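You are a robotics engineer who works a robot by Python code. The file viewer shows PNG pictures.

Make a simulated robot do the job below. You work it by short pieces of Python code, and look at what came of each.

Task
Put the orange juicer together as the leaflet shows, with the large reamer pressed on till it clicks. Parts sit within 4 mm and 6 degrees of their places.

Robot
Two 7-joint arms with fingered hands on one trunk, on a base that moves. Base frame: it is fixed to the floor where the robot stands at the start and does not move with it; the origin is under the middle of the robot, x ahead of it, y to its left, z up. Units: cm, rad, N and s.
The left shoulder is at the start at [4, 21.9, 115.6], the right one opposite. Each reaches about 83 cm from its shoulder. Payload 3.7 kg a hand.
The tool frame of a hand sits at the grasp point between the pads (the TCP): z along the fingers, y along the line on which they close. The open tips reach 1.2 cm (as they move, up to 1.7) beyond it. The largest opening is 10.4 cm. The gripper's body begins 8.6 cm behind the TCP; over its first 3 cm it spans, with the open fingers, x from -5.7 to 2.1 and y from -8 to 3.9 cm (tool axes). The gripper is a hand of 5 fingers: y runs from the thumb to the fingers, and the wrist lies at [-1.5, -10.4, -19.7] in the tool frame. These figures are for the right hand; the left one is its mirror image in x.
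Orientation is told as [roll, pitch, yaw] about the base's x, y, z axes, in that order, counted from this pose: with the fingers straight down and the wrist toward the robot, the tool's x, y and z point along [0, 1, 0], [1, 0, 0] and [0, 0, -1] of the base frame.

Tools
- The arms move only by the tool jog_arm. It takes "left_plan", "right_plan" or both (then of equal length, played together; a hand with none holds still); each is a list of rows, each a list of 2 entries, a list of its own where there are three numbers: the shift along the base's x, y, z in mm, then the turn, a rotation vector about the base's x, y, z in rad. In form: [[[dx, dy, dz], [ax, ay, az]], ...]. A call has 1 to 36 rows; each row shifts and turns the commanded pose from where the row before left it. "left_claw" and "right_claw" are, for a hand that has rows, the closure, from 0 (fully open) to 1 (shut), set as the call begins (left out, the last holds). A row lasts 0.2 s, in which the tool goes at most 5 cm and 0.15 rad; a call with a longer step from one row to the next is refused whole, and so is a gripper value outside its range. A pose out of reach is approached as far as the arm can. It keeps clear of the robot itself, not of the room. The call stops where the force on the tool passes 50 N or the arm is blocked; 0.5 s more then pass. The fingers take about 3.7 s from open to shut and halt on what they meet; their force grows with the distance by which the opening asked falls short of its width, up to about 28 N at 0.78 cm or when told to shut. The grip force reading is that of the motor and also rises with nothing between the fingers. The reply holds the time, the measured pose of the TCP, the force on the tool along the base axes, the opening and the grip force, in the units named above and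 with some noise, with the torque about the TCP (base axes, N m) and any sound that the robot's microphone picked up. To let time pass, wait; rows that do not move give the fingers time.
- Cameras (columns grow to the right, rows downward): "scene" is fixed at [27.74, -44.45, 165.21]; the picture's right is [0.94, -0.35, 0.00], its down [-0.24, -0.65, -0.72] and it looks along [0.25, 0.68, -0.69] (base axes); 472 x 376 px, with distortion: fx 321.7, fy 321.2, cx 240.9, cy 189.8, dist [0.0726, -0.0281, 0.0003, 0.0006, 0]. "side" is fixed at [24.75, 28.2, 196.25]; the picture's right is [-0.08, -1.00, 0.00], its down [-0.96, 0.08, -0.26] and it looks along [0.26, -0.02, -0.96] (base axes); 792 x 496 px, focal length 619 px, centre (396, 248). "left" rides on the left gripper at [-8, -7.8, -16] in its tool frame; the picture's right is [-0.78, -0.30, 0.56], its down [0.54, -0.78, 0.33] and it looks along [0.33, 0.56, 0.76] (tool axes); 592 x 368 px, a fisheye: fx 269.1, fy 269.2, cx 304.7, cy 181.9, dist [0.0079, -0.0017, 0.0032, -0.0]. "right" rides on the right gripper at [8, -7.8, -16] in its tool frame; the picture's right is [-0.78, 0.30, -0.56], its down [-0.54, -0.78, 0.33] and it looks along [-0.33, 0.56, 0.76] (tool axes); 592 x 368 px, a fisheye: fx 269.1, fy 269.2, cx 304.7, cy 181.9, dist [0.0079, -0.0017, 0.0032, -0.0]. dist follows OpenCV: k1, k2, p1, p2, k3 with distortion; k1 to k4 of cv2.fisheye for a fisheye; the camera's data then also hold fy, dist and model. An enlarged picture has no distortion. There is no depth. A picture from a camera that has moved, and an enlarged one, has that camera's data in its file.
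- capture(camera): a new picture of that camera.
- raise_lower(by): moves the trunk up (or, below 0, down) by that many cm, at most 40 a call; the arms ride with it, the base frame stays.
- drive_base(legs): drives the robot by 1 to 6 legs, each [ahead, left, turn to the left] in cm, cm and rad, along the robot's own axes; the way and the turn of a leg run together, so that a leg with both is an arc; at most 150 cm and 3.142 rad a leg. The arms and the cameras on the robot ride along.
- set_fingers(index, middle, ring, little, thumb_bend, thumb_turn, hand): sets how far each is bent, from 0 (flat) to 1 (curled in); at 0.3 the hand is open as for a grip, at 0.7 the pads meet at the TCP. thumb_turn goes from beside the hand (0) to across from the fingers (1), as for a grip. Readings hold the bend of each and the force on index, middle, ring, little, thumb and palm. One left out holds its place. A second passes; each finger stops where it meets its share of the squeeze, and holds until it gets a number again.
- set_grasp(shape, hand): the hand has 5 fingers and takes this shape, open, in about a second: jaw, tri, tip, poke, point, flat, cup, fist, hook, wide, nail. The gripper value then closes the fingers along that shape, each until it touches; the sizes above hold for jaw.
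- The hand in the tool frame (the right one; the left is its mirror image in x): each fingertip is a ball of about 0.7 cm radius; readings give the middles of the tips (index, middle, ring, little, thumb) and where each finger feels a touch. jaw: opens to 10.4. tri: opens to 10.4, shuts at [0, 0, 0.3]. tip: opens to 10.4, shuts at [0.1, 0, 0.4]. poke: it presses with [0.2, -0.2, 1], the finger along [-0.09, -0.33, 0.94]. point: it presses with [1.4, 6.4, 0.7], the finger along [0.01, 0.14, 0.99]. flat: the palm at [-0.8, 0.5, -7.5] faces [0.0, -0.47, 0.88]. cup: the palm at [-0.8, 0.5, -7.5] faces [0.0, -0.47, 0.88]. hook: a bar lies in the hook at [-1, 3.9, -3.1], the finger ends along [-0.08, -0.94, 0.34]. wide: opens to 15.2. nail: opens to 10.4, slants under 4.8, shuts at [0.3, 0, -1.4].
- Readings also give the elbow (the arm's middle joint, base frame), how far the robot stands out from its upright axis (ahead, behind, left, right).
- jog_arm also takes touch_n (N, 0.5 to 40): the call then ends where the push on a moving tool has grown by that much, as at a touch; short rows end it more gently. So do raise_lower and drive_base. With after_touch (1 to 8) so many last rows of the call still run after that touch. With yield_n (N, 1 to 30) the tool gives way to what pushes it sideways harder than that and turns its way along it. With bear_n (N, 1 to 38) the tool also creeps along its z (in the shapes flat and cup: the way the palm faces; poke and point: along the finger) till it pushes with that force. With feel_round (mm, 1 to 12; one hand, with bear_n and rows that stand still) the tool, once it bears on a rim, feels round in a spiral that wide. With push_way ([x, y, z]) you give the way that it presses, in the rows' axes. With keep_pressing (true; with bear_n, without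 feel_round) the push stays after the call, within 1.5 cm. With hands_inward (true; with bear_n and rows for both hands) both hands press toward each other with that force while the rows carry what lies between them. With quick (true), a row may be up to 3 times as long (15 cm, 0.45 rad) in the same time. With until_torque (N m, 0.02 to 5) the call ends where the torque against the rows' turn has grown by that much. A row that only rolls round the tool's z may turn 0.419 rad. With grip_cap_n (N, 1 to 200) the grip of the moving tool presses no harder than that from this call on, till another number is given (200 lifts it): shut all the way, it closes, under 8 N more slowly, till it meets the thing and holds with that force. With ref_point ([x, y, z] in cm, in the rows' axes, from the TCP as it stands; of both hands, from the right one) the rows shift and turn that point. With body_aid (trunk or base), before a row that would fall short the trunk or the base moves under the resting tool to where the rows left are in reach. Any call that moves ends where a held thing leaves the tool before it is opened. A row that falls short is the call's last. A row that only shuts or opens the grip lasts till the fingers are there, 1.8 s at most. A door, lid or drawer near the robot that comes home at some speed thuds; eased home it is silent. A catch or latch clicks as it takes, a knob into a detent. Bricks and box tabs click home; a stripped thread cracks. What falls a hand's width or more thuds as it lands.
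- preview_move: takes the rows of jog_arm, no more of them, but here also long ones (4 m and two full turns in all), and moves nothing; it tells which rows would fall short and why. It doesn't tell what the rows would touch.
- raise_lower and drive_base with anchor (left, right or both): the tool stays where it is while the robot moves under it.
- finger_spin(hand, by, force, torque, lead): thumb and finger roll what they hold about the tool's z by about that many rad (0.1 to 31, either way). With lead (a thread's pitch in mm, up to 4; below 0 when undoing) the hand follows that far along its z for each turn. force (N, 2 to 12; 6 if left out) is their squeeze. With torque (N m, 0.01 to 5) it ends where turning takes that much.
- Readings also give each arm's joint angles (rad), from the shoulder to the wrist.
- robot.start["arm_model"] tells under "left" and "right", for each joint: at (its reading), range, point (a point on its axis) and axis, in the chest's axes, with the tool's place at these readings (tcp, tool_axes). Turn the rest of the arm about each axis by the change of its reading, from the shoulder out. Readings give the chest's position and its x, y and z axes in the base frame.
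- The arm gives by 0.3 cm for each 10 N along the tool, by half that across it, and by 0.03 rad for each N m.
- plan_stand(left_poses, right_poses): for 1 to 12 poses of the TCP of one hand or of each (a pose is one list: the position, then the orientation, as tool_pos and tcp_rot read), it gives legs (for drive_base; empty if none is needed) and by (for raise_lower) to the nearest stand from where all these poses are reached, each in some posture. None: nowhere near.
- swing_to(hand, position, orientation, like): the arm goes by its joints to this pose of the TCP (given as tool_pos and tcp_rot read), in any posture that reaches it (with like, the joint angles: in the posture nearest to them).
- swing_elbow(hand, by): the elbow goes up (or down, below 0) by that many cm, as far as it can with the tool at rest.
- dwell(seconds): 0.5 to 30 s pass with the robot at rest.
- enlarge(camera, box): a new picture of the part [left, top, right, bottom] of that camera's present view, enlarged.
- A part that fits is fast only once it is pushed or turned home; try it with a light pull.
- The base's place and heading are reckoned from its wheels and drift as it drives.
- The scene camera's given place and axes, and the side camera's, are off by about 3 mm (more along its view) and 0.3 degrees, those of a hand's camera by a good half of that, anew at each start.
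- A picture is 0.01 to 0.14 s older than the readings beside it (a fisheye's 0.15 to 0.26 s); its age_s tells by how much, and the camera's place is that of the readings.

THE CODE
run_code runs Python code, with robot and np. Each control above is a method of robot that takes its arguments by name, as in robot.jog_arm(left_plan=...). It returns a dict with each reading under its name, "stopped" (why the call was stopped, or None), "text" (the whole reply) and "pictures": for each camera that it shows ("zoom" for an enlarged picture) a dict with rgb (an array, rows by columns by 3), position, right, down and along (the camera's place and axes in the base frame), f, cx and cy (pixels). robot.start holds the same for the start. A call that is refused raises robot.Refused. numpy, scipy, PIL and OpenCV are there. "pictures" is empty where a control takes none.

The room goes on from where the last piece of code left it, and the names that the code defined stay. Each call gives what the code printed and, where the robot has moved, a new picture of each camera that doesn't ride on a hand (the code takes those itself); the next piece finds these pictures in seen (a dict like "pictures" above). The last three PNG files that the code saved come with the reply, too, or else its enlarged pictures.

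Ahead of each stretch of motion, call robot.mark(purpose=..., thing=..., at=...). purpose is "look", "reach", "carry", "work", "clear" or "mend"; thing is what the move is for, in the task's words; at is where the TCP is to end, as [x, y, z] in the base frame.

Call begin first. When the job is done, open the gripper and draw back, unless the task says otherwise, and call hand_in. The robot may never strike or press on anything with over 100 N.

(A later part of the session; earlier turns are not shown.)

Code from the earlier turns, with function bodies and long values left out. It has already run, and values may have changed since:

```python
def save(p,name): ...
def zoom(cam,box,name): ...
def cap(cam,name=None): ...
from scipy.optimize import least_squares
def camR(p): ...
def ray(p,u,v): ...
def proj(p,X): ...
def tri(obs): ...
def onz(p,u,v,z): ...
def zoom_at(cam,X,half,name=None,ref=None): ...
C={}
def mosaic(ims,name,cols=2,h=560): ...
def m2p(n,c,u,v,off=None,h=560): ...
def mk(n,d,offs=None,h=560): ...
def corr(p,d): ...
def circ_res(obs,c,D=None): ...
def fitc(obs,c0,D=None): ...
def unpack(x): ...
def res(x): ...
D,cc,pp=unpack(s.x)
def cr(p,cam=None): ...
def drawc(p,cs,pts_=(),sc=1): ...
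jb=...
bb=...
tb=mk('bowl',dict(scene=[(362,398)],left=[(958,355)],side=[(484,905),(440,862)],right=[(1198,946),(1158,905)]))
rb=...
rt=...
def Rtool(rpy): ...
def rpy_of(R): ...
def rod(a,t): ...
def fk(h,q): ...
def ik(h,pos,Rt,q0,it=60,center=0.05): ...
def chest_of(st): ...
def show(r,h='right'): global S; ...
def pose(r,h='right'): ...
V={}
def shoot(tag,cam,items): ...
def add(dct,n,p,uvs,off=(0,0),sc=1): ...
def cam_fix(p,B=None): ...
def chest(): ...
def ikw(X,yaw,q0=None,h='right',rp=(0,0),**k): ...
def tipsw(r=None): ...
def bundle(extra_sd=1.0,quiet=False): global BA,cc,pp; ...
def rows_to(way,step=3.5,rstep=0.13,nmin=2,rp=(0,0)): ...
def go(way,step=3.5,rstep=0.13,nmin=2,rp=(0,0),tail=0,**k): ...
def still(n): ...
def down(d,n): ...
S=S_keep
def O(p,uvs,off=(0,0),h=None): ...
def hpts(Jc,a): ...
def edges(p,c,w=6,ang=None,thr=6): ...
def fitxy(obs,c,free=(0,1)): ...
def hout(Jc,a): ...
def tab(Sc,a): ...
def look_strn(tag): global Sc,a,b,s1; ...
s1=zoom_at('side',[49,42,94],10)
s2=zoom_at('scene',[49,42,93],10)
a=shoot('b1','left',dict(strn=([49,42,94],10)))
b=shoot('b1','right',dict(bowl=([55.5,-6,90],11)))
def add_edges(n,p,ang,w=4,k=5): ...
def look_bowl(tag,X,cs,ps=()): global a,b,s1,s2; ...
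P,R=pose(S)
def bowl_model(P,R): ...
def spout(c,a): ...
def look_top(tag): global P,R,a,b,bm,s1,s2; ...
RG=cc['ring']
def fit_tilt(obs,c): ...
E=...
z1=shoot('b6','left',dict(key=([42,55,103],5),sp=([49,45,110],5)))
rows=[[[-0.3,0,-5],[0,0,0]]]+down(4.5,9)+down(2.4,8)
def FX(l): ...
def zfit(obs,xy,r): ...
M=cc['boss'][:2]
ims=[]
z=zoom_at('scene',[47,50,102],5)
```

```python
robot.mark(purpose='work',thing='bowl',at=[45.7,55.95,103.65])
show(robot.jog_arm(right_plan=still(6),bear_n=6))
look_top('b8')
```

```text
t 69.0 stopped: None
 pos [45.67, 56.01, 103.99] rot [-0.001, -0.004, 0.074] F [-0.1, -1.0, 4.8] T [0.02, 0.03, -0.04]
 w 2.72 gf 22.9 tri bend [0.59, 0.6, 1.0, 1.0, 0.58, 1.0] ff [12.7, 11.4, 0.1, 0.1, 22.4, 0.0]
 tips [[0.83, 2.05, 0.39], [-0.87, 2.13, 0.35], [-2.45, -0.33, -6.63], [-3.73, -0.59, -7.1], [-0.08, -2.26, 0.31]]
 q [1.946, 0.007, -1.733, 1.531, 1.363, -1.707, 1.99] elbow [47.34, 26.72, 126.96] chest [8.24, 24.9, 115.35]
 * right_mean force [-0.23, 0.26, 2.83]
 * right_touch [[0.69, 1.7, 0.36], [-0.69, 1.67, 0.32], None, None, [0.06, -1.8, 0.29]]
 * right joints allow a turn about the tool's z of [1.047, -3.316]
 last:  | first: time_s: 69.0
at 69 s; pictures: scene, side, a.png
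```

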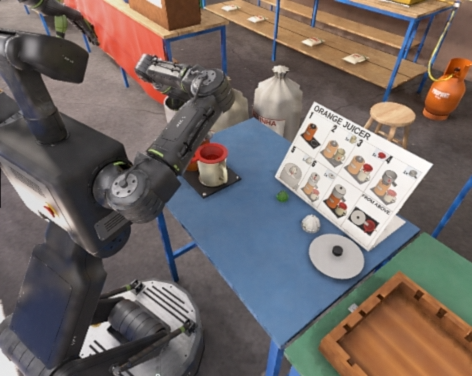

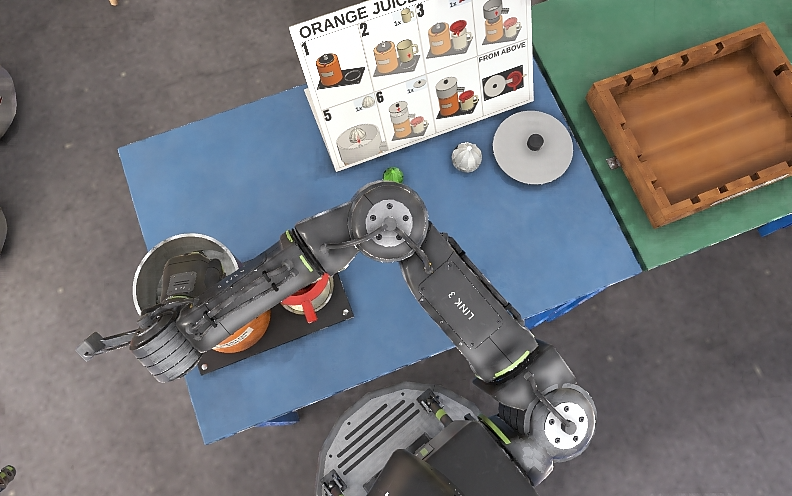

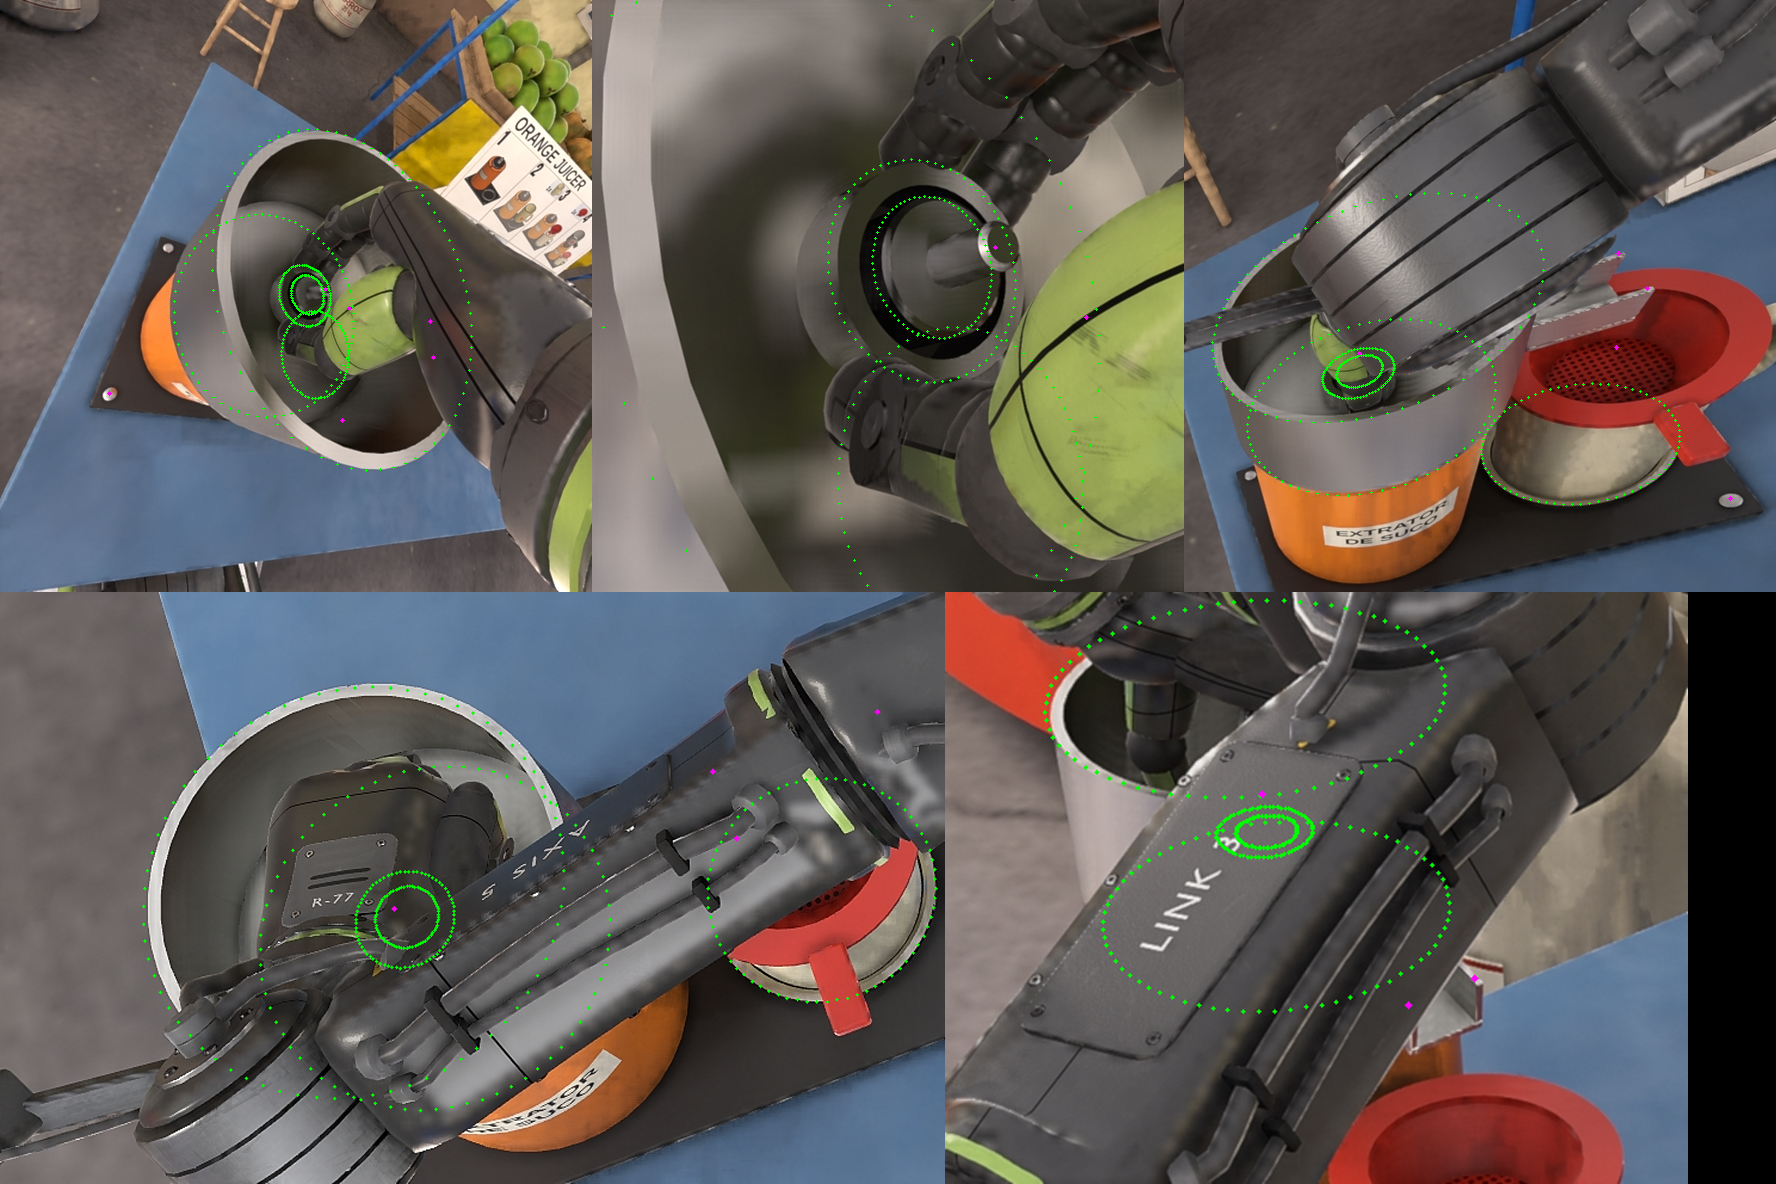

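```python
robot.mark(purpose='clear',thing='bowl',at=[45.7,55.9,114])
show(robot.jog_arm(right_plan=still(1),right_claw=0.47))
robot.mark(purpose='reach',thing='large reamer',at=[72.5,9.8,85.3])
go([(45.7,55.95,114,4.2),(56,36,115,28),(71,13,101,52),(72.5,9.8,92,55)],step=4,rstep=0.13,tail=1,right_claw=0.25)
RM=np.array([72.52,9.8,85.07,2.91])
b=shoot('r1','right',dict(ream=([72.5,9.8,86],6),top=([46,55,104],9))); a=shoot('r1','left',dict(top=([46,54,106],11)))
s1=zoom_at('side',[46,53,106],11); s2=zoom_at('scene',[46,53,105],10)
BW=np.r_[M,110.3,7.567]; TB=np.r_[M,104.33,1.89]
mosaic([drawc(cam_fix(p),[RM,BW,TB,cc['boss']],spout(TB,-73.7)+[pp['rtip'],pp['shaft']]) for p in (b[0],b[1],a[0],s1,s2)],'a.png',cols=3,h=592)
```

```text
t 70.7 stopped: None
 pos [45.65, 56.03, 104.01] rot [-0.001, -0.004, 0.076] F [-0.4, 0.1, 0.1] T [0.02, 0.03, 0.0]
 w 5.63 gf 0.0 tri bend [0.49, 0.48, 0.96, 0.98, 0.48, 1.0] ff [0.0, 0.1, 0.0, 0.0, 0.0, 0.0]
 tips [[0.84, 3.48, 0.45], [-0.89, 3.54, 0.44], [-2.53, -0.72, -5.76], [-3.7, -0.81, -6.49], [-0.04, -3.54, 0.32]]
 q [1.946, 0.007, -1.733, 1.532, 1.363, -1.709, 1.99] elbow [47.34, 26.72, 126.96] chest [8.28, 24.94, 115.35]
 * right_mean force [0.31, -0.07, 0.06]
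 * right joints allow a turn about the tool's z of [1.047, -3.316]
 last:  | first: time_s: 70.7
t 76.0 stopped: None
 pos [72.33, 10.03, 91.79] rot [0.001, -0.001, 0.954] F [-0.5, -0.1, -0.6] T [0.01, 0.02, 0.03]
 w 8.0 gf 0.0 tri bend [0.4, 0.4, 0.95, 0.96, 0.39, 0.99] ff [0.1, 0.1, 0.0, 0.1, 0.0, 0.0]
 tips [[0.88, 4.67, 0.41], [-0.88, 4.59, 0.43], [-2.57, -0.75, -5.48], [-3.6, -0.79, -6.07], [-0.05, -4.72, 0.27]]
 q [1.59, 1.555, -1.721, 1.637, 1.787, -0.826, -0.374] elbow [43.6, -16.05, 115.36] chest [8.35, 24.56, 115.56]
 * right joints allow a turn about the tool's z of [3.316, -2.443]
 last:  | first: time_s: 76.0
Traceback (most recent call last):
  File "code53", line 7, in <module>
    b=shoot('r1','right',dict(ream=([72.5,9.8,86],6),top=([46,55,104],9))); a=shoot('r1','left',dict(top=([46,54,106],11)))
  File "code16", line 7, in shoot
    p=zoom_at(cam,X,h,ref=ref); p['tag']=tag; V[tag,cam,n]=p; out.append(p)
  File "code7", line 10, in zoom_at
    p=robot.enlarge(camera=cam,box=[int(round(b)) for b in box])['pictures']['zoom']
      ~~~~~~~~~~~~~^^^^^^^^^^^^^^^^^^^^^^^^^^^^^^^^^^^^^^^^^^^^^
Refused: -122 is not a number from 0 to 368
at 76 s; pictures: scene, side, 337_zoom.png
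```

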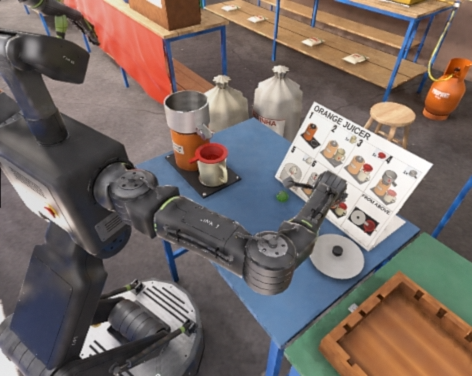

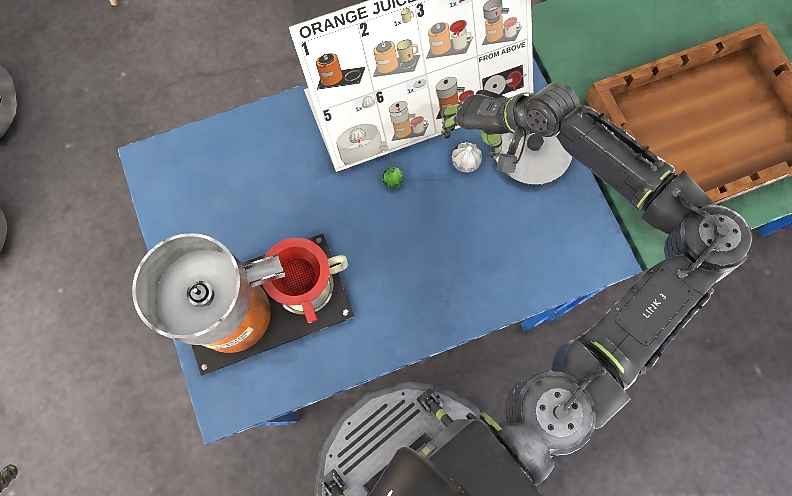

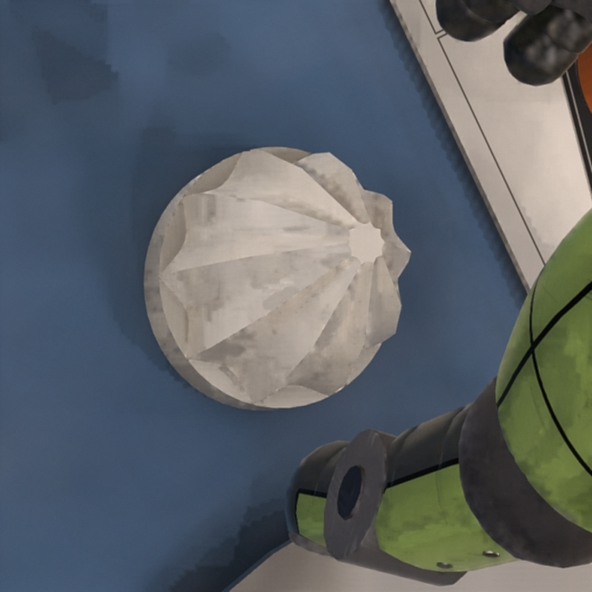

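```python
b=shoot('r1','right',dict(ream=([72.5,9.8,86],8))); a=shoot('r1','left',dict(top=([46,54,106],11),boss=([45.7,55.9,104.5],4)))
s1=zoom_at('side',[46,53,106],11); s2=zoom_at('scene',[46,53,105],10); s3=zoom_at('side',[45.7,55.9,104.5],4)
BW=np.r_[M,110.3,7.567]; TB=np.r_[M,104.33,1.89]
mosaic([drawc(cam_fix(p),[RM,BW,TB,cc['boss'],cc['lid']],spout(TB,-73.7)+[pp['rtip'],pp['shaft']]) for p in (b[0],a[0],a[1],s1,s2)],'a.png',cols=3,h=592)
E={k:edges(p,BW,4) for k,p in(('l',a[0]),('side',s1),('scene',s2))}
for k in E: print(k,fitxy(E[k],BW))
print(fit_tilt(E['side']+E['scene'],BW))
lf=zoom('side',[428,70,490,122],'c.png')
mosaic([s2,s3],'b.png',h=600)
```

```text
l (array([ 45.61 ,  55.995, 110.3  ,   7.567]), 0.030179786832687405, 87)
side (array([ 45.74 ,  55.843, 110.3  ,   7.567]), 0.013774095819417909, 90)
scene (array([ 45.909,  55.994, 110.3  ,   7.567]), 0.09538989895733696, 63)
(array([ 45.713,  55.802, 110.425]), array([ 0.08 , -0.001]), np.float64(0.011187031682903914))
at 76 s; pictures: a.png, c.png, b.png
```

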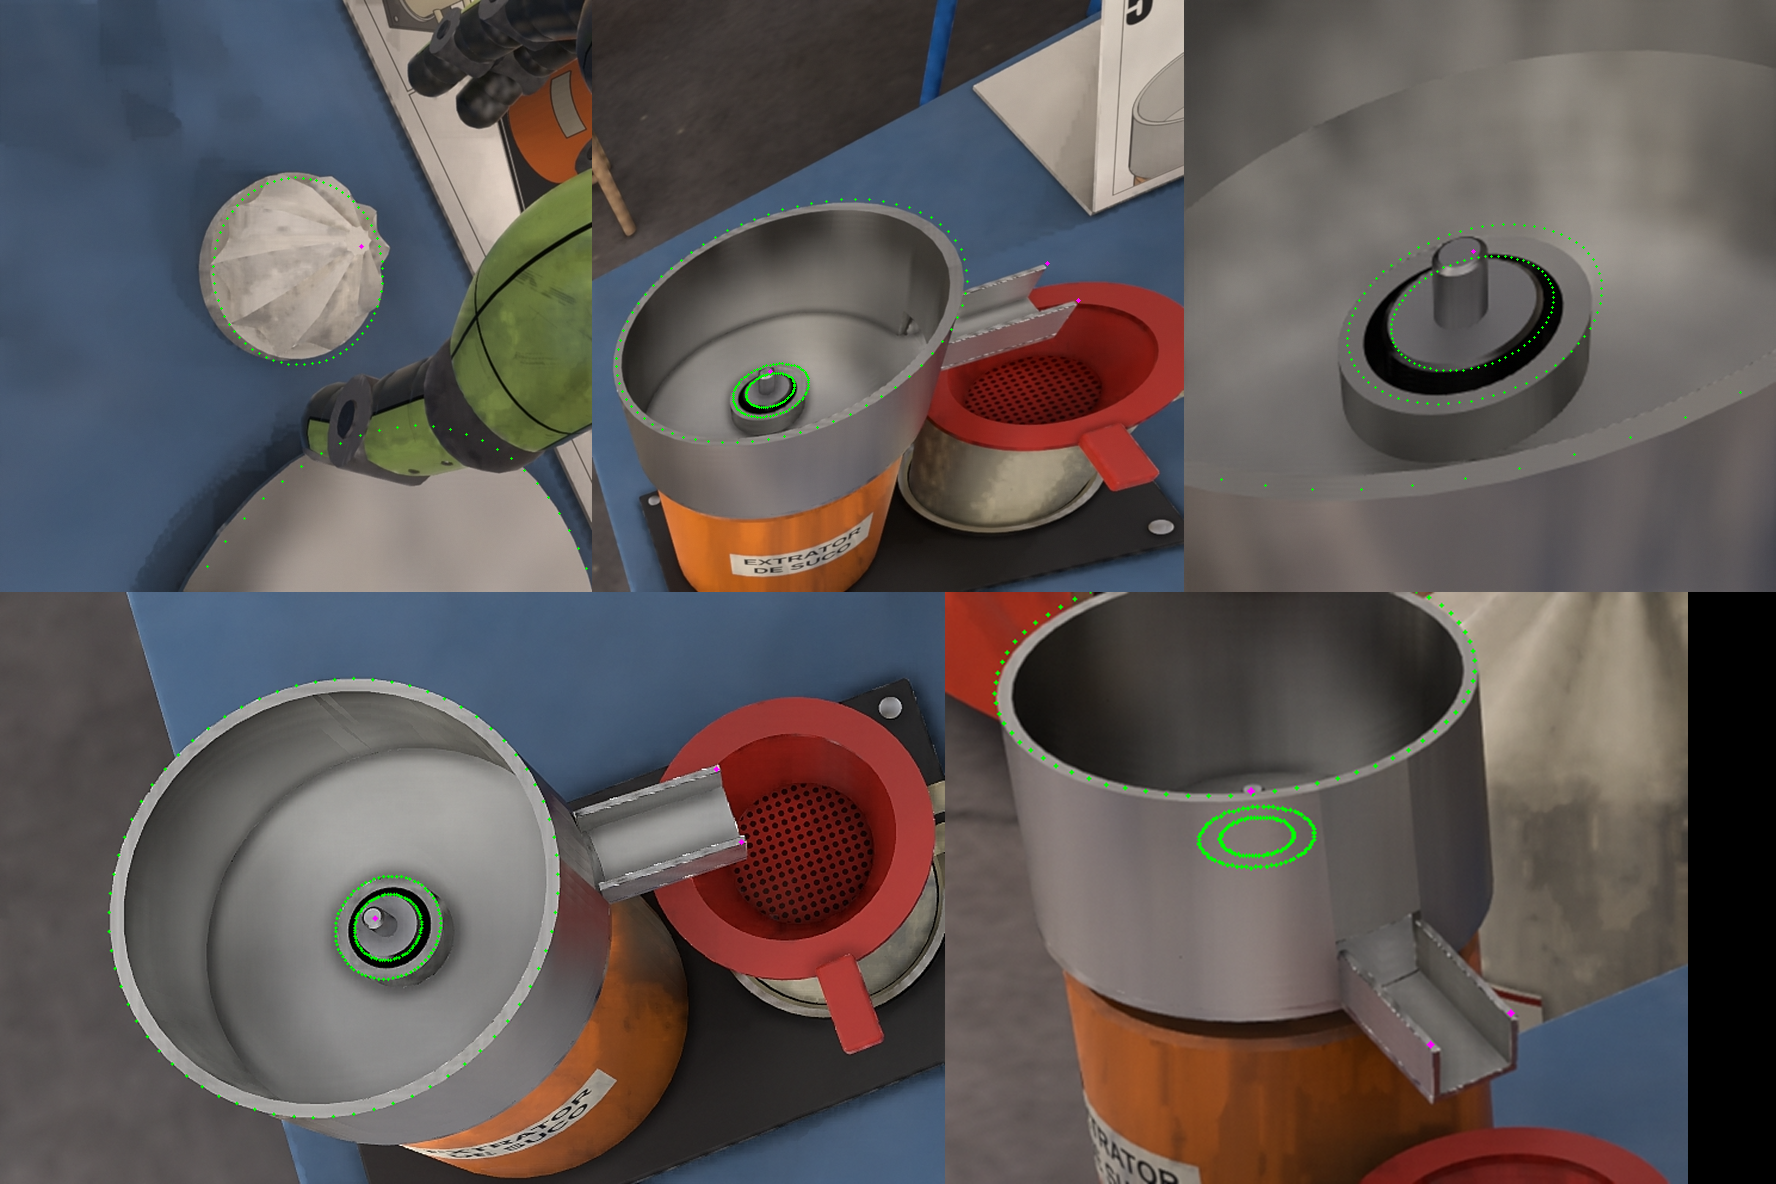

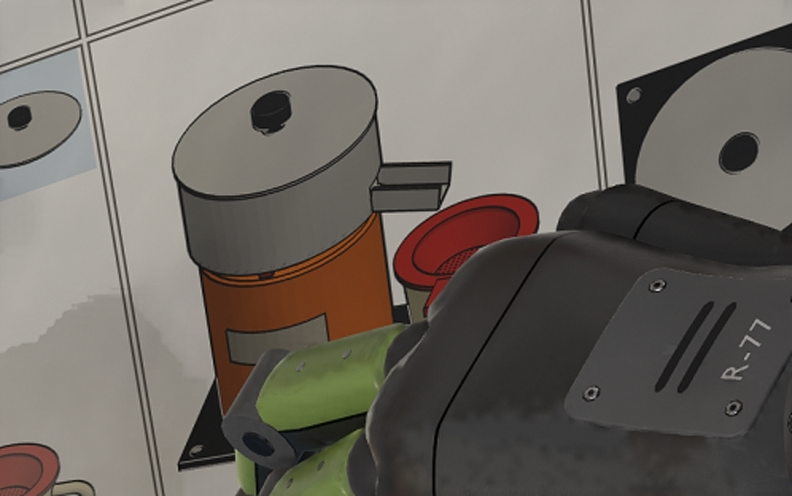

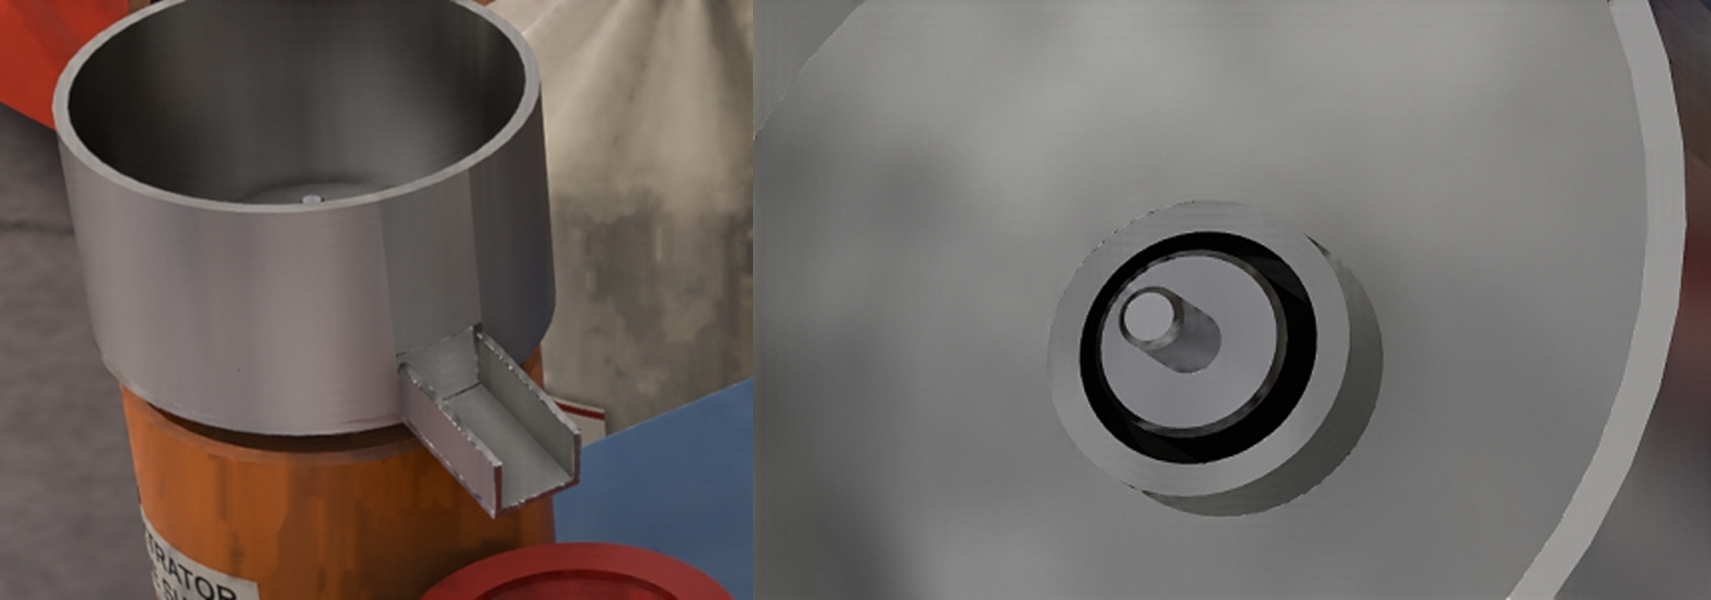

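```python
print('rim',zfit(O(s2,[(290,211),(200,203),(400,195)],h=600),M,7.567))
print('wall bottom',zfit(O(s2,[(300,436),(200,424),(380,429)],h=600),M,7.567))
print('body edge',zfit(O(s2,[(305,462),(220,452)],h=600),M,6.967))
mosaic([drawc(cam_fix(s2),[np.r_[M,102.35,7.567],cc['body']],sc=2),drawc(cam_fix(C['bowl','left']),[np.r_[cc['bowl'][:2],93.36-8.0,7.567]],sc=1.3),drawc(cam_fix(C['bowl','side']),[np.r_[cc['bowl'][:2],93.36-8.0,7.567]],sc=1.5),drawc(cam_fix(a[0]),[np.r_[M,102.35,7.567],BW],sc=1.3)],'a.png',h=752)
```

```text
rim (np.float64(101.926), array([-0.94,  0.95,  0.07]))
wall bottom (np.float64(92.821), array([-0.81,  1.83, -0.85]))
body edge (np.float64(92.275), array([-1.07,  1.18]))
at 76 s; pictures: a.png
```

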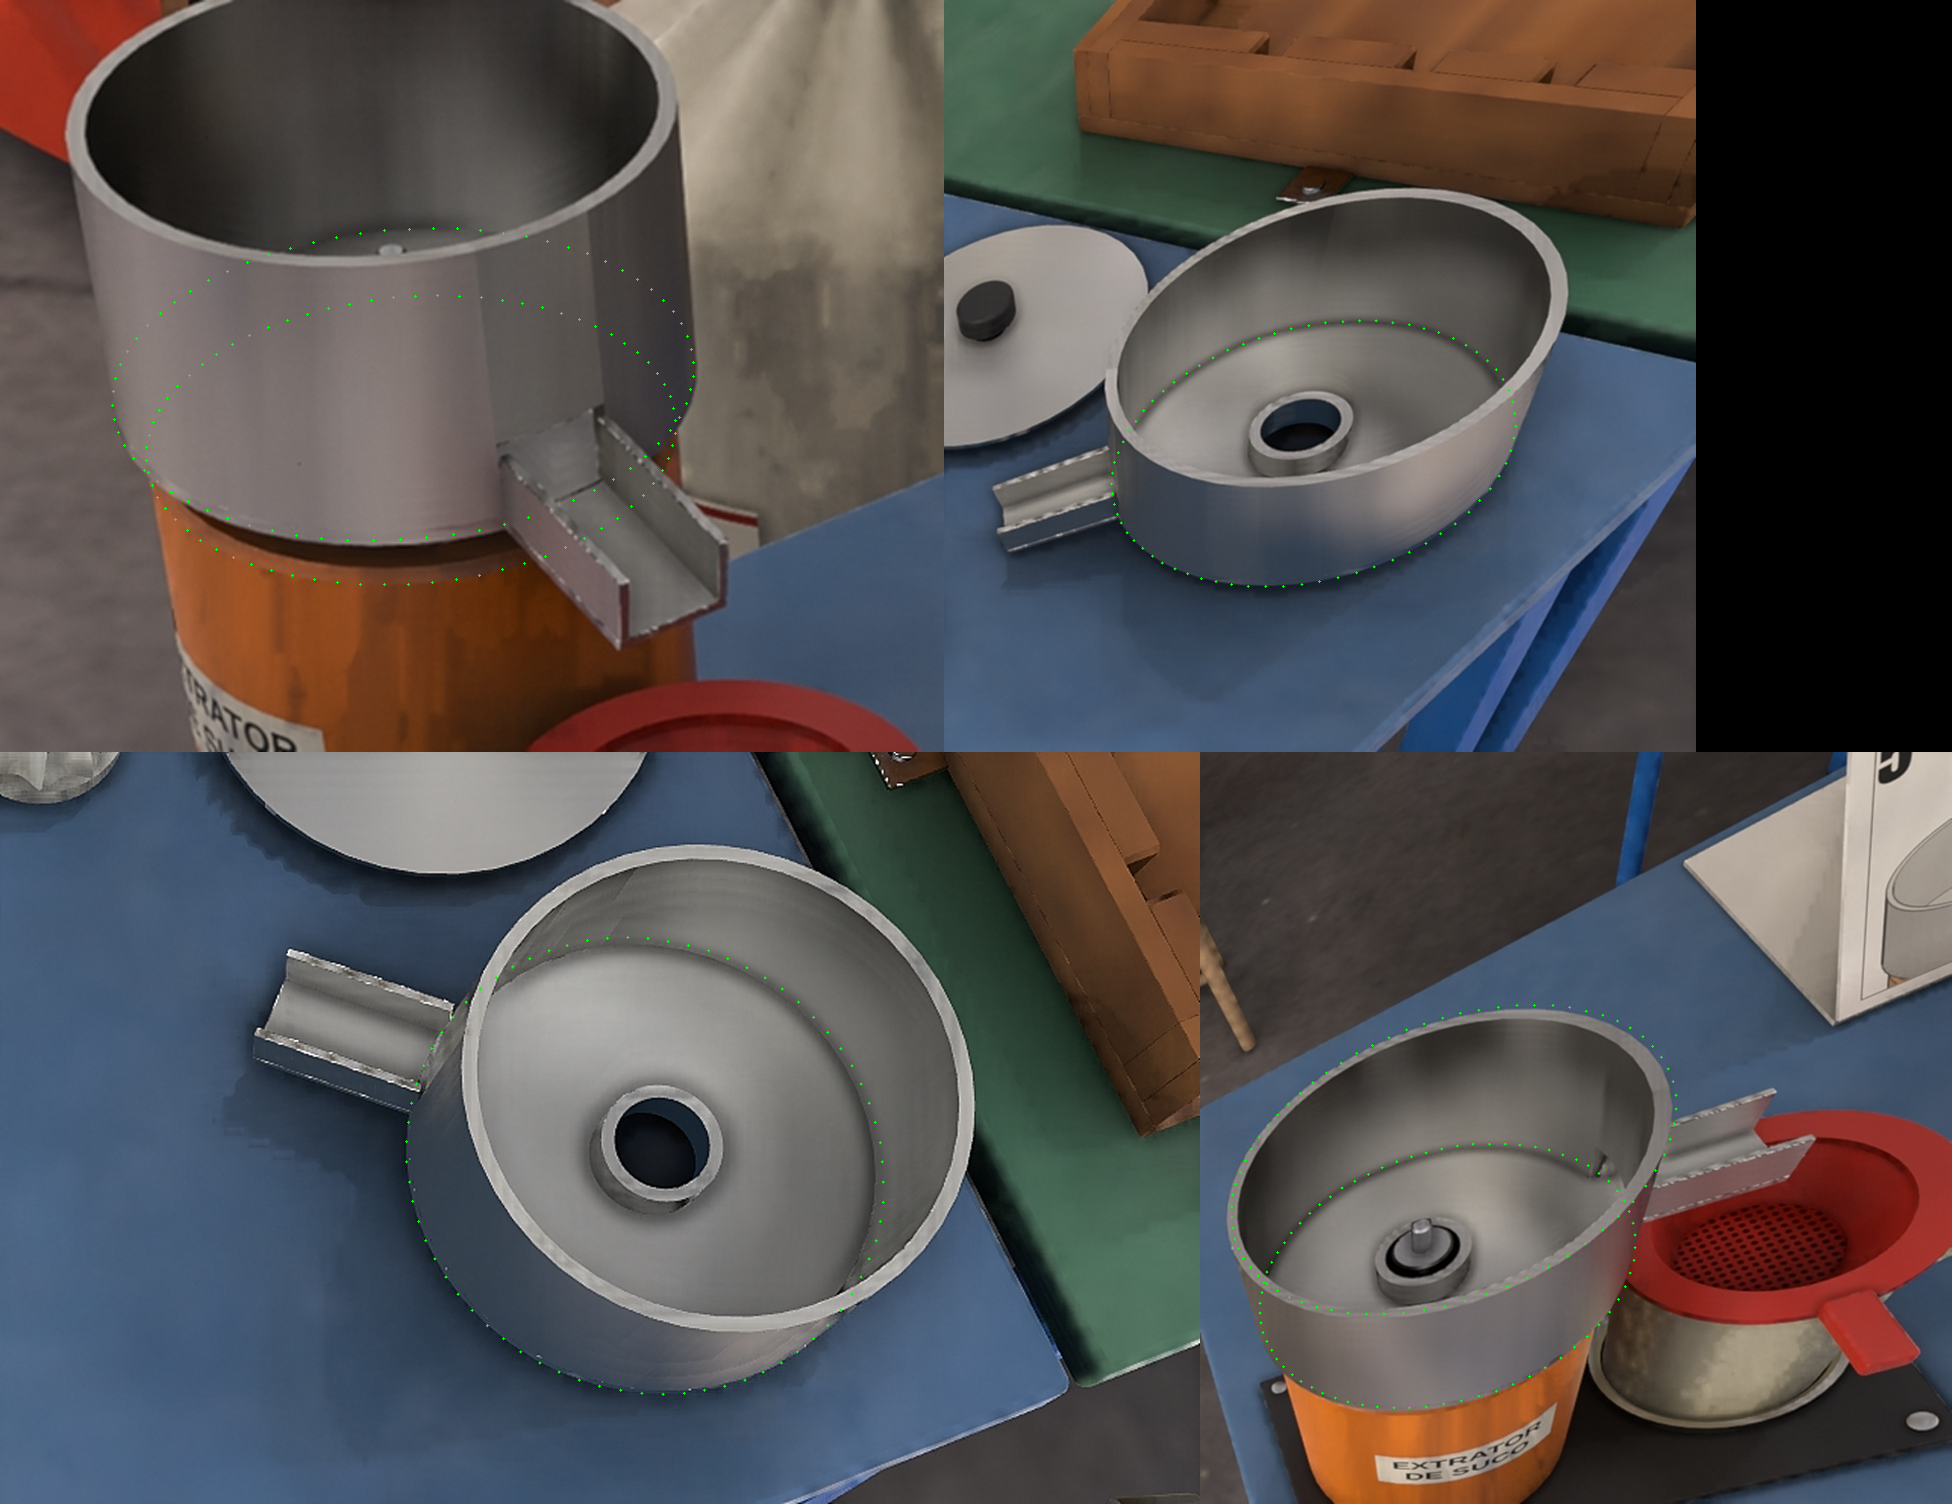

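```python
q=cam_fix(b[0]); A_,B_=onz(q,355,0,84.2),onz(q,455,215,84.2); u=(B_-A_)[:2]/np.linalg.norm((B_-A_)[:2]); print(A_,B_,'leaflet edge dist',np.cross(np.r_[u,0],RM[:3]-A_)[2])
print(fitxy(edges(b[0],np.r_[RM[:2],84.2,2.91],7,(110,260)),np.r_[RM[:2],84.2,2.91]),onz(q,361,243,88.8))
robot.mark(purpose='reach',thing='large reamer',at=[72.55,9.9,85.3])
go([(72.55,9.9,86.6,64)],step=1.8,right_claw=0.31)
show(robot.jog_arm(right_plan=down(1.9,7),touch_n=2))
b=shoot('r2','right',dict(ream=([72.5,9.8,86],7)))
s1=zoom_at('side',[72.5,9.8,86],8); s2=zoom_at('scene',[72.5,9.8,86],8)
mosaic([drawc(cam_fix(p),[RM,np.r_[RM[:2],84.2,2.91]],[pp['rtip']]+list(tipsw())) for p in (b[0],s1,s2)],'a.png',cols=2,h=592)
```

```text
[77.028 19.709 84.2  ] [79.578 10.775 84.2  ] leaflet edge dist -7.0542347539652805
(array([72.402,  9.981, 84.2  ,  2.91 ]), 0.00799418840276278, 50) [72.581  9.915 88.8  ]
t 77.2 stopped: None
 pos [72.7, 9.81, 86.53] rot [-0.001, 0.0, 1.119] F [-0.6, 0.2, 0.2] T [-0.04, -0.04, 0.0]
 w 7.0 gf 0.1 tri bend [0.42, 0.42, 0.95, 0.96, 0.44, 0.99] ff [0.0, 0.0, 0.1, 0.0, 0.0, 0.1]
 tips [[0.91, 4.28, 0.41], [-0.9, 4.39, 0.43], [-2.57, -0.75, -5.48], [-3.72, -0.83, -6.19], [0.02, -4.39, 0.35]]
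 q [1.473, 1.487, -1.768, 1.499, 2.033, -0.749, -0.761] elbow [45.28, -14.66, 114.86] chest [8.37, 24.57, 115.56]
 * right joints allow a turn about the tool's z of [3.491, -2.269]
 last:  | first: time_s: 77.2
t 79.0 stopped: stopped in row 7 (right hand): the force on the tool changed by as much as was asked; the commanded pose now lies on the row's line, as far along as the tool got
 pos [72.65, 9.65, 85.1] rot [-0.001, -0.002, 1.117] F [0.2, 0.8, 1.8] T [0.02, 0.01, 0.01]
 w 7.04 gf 0.0 tri bend [0.42, 0.42, 0.95, 0.96, 0.43, 0.99] ff [0.1, 0.5, 0.0, 0.1, 0.0, 0.1]
 tips [[0.91, 4.28, 0.41], [-0.76, 4.39, 0.4], [-2.57, -0.75, -5.48], [-3.72, -0.83, -6.19], [0.02, -4.39, 0.35]]
 q [1.44, 1.475, -1.775, 1.485, 2.056, -0.71, -0.787] elbow [45.62, -14.4, 114.88] chest [8.37, 24.56, 115.56]
 * right_touch [None, [-1.14, 4.28, 1.18], None, None, None]
 * right joints allow a turn about the tool's z of [0.349, -2.269]
 * stopped in row 7 (right hand) the force on the tool changed by as much as was asked; the commanded pose now lies on the row's line, as far along as the tool got
 last: stopped in row 7 (right hand): the force on the tool changed by as much as was asked; the commanded pose now lies on the row's line, as far along as the tool got | first: time_s: 79.0
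at 79 s; pictures: scene, side, a.png
```

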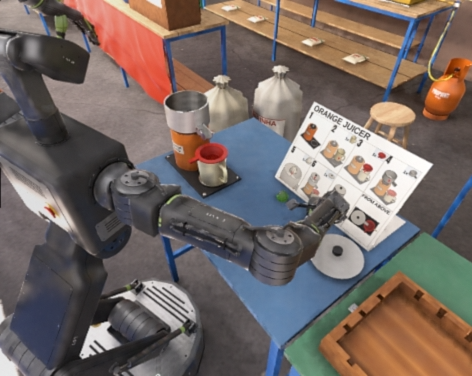

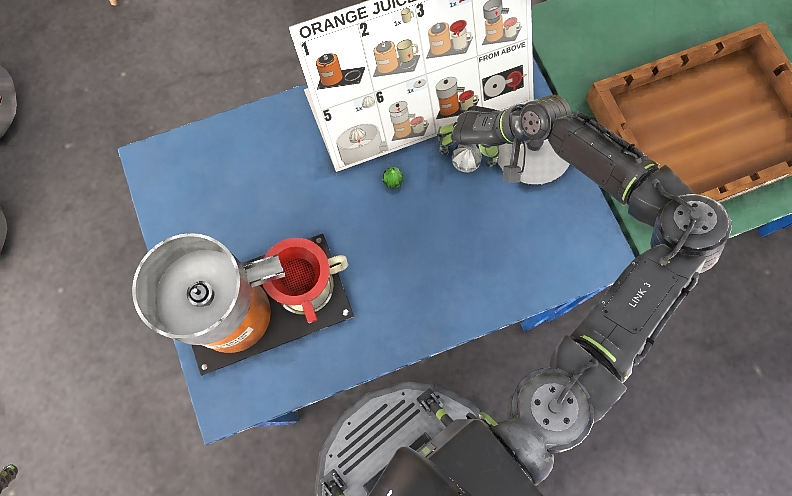

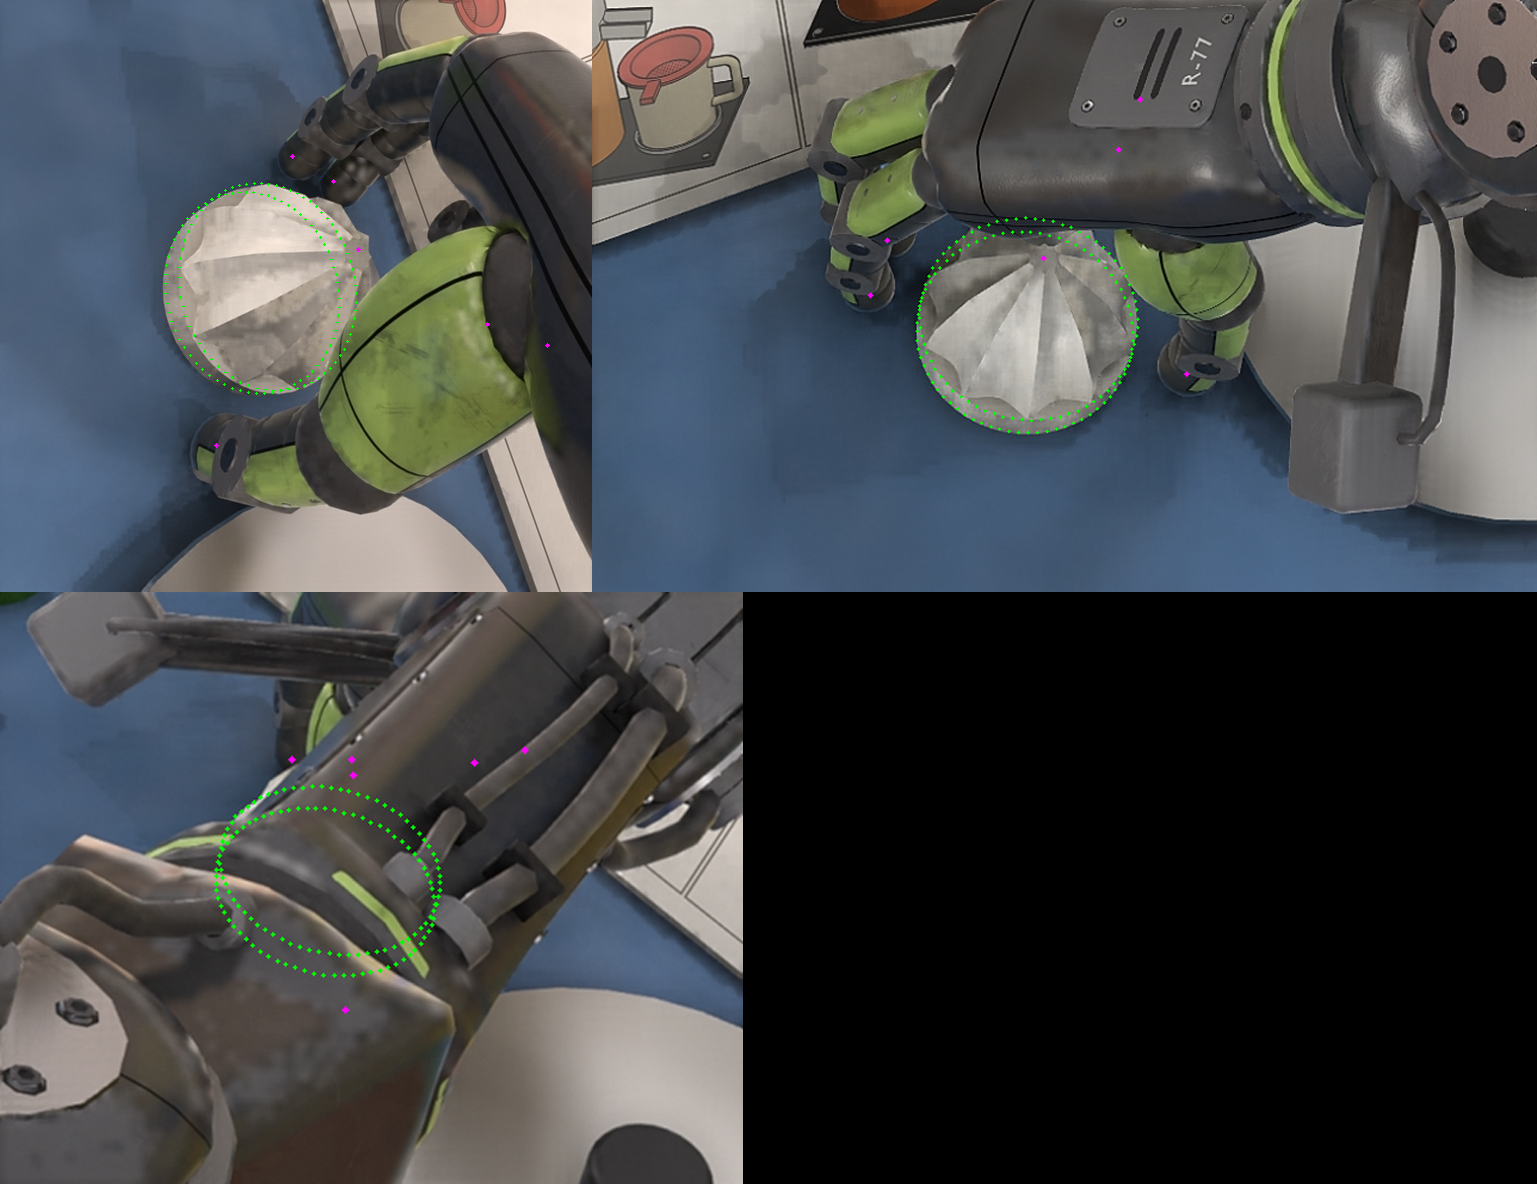

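```python
show(robot.jog_arm(right_plan=[[[-1.0,1.3,0.6],[0,0,0]]]+still(6),right_claw=1.0,grip_cap_n=14))
b=shoot('r3','right',dict(ream=([72.5,9.8,86],7)))
s1=zoom_at('side',[72.5,9.8,86],8)
mosaic([drawc(cam_fix(p),[RM,np.r_[RM[:2],84.2,2.91]],[pp['rtip']]+list(tipsw())) for p in (b[0],s1)],'a.png',cols=2,h=592)
```

```text
t 80.9 stopped: None
 pos [72.54, 9.82, 85.35] rot [0.001, 0.0, 1.117] F [-0.2, 0.7, 1.0] T [0.03, -0.02, 0.01]
 w 4.87 gf 13.8 tri bend [0.5, 0.51, 0.99, 1.0, 0.52, 1.0] ff [7.2, 6.1, 0.0, 0.0, 12.9, 0.0]
 tips [[0.86, 3.18, 0.32], [-0.85, 3.13, 0.44], [-2.59, -0.66, -6.07], [-3.68, -0.83, -6.7], [-0.04, -3.28, 0.3]]
 q [1.442, 1.477, -1.775, 1.492, 2.051, -0.71, -0.782] elbow [45.39, -14.48, 115.12] chest [8.35, 24.58, 115.56]
 * right_mean force [0.1, -0.07, 0.48]
 * right_touch [[0.91, 2.84, 0.43], [-0.73, 2.71, 0.35], None, None, [0.06, -2.86, 0.33]]
 * right joints allow a turn about the tool's z of [3.491, -2.269]
 last:  | first: time_s: 80.9
at 81 s; pictures: scene, side, a.png
```

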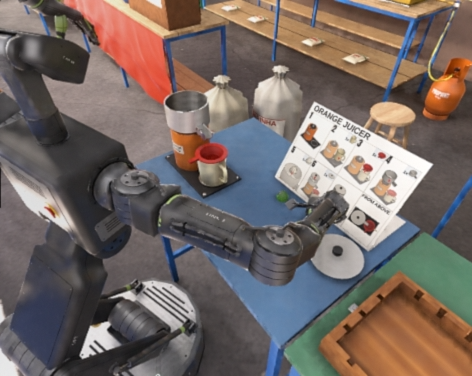

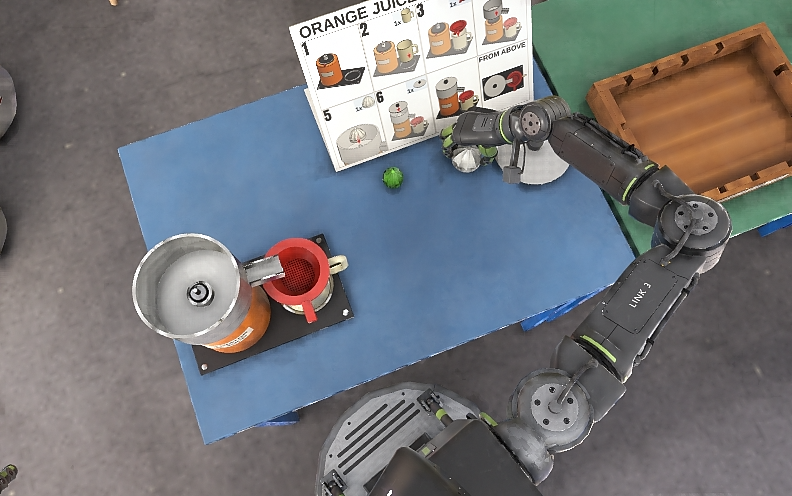

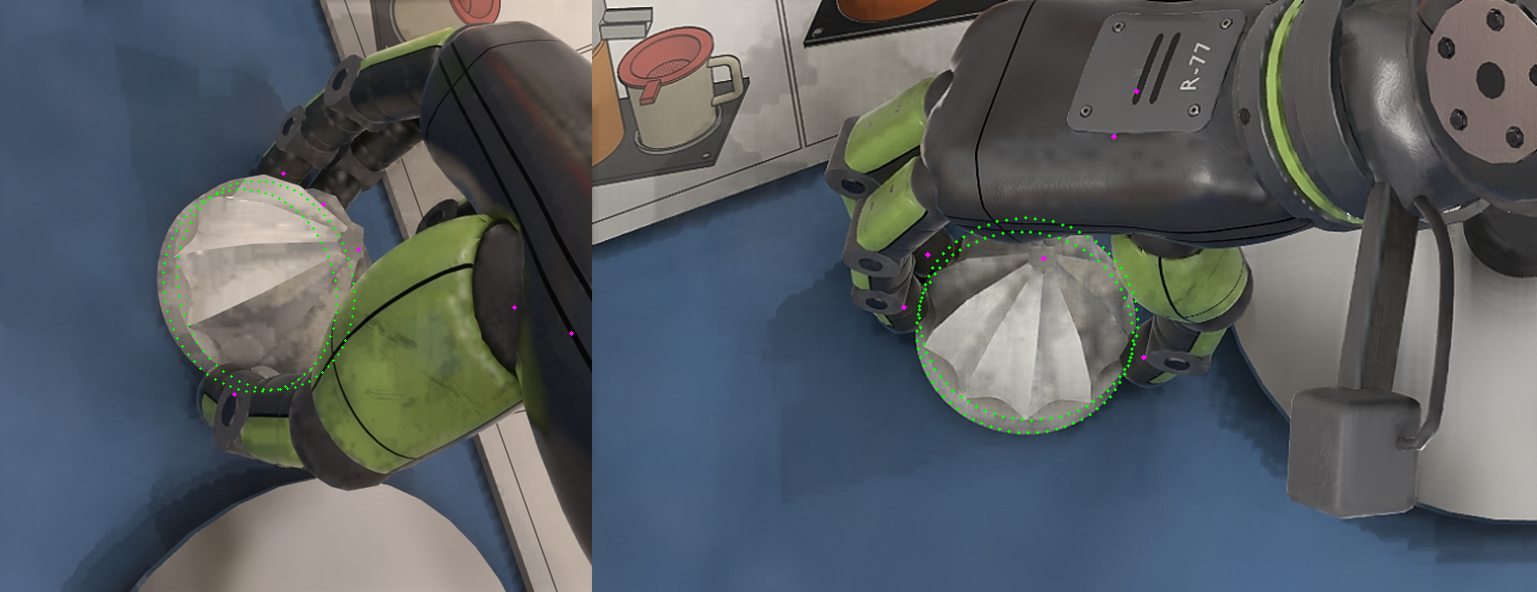

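```python
robot.mark(purpose='carry',thing='large reamer',at=[45.75,55.87,105.6])
go([(71.5,10.5,93,64),(58,34,111,67),(46.5,54.5,115,70),(45.74,55.87,112,70),(45.74,55.87,109.5,70)],step=3.3,tail=2)
def look_ream(tag):
    global a,b,s1,s2,P,R,rm
    P,R=pose(S); rm=[np.r_[P+R@[0.08,0.03,1.15],2.91],np.r_[P+R@[0.08,0.03,0.28],2.91]]
    b=shoot(tag,'right',dict(ream=(P-[0,0,1],6.5),bowl=(P,13))); a=shoot(tag,'left',dict(ream=([45.7,55.9,P[2]-1],6),bowl=([45.7,55.9,108],11)))
    s1=zoom_at('side',P,9); s2=zoom_at('scene',P,9)
    mosaic([drawc(cam_fix(p),rm+[BW,TB,cc['boss']],[pp['shaft'],P+R@[0.08,0.03,-3.47]]) for p in (b[0],a[0],b[1],s1,s2)],'a.png',cols=3,h=592)
BW=np.array([45.72,55.82,110.38,7.567]); TB=np.array([45.72,55.82,104.25,1.89])
look_ream('r4')
```

```text
t 86.8 stopped: None
 pos [45.89, 55.65, 109.43] rot [-0.002, -0.001, 1.218] F [-0.3, 0.2, 1.0] T [0.01, 0.01, 0.0]
 w 4.85 gf 14.2 tri bend [0.5, 0.51, 1.0, 1.0, 0.53, 1.0] ff [7.4, 6.1, 0.1, 0.1, 13.3, 0.0]
 tips [[0.86, 3.18, 0.32], [-0.85, 3.13, 0.44], [-2.49, -0.39, -6.6], [-3.73, -0.52, -6.97], [-0.04, -3.28, 0.3]]
 q [1.894, 0.349, -1.534, 1.689, 1.436, -1.204, 0.801] elbow [52.95, 17.68, 125.59] chest [8.37, 24.96, 115.59]
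 * right_mean force [-0.2, -0.07, -0.4]
 * right_touch [[0.92, 2.83, 0.39], [-0.67, 2.71, 0.4], None, None, [0.11, -2.82, 0.39]]
 * right joints allow a turn about the tool's z of [2.094, -1.92]
 last:  | first: time_s: 86.8
at 87 s; pictures: scene, side, a.png
```

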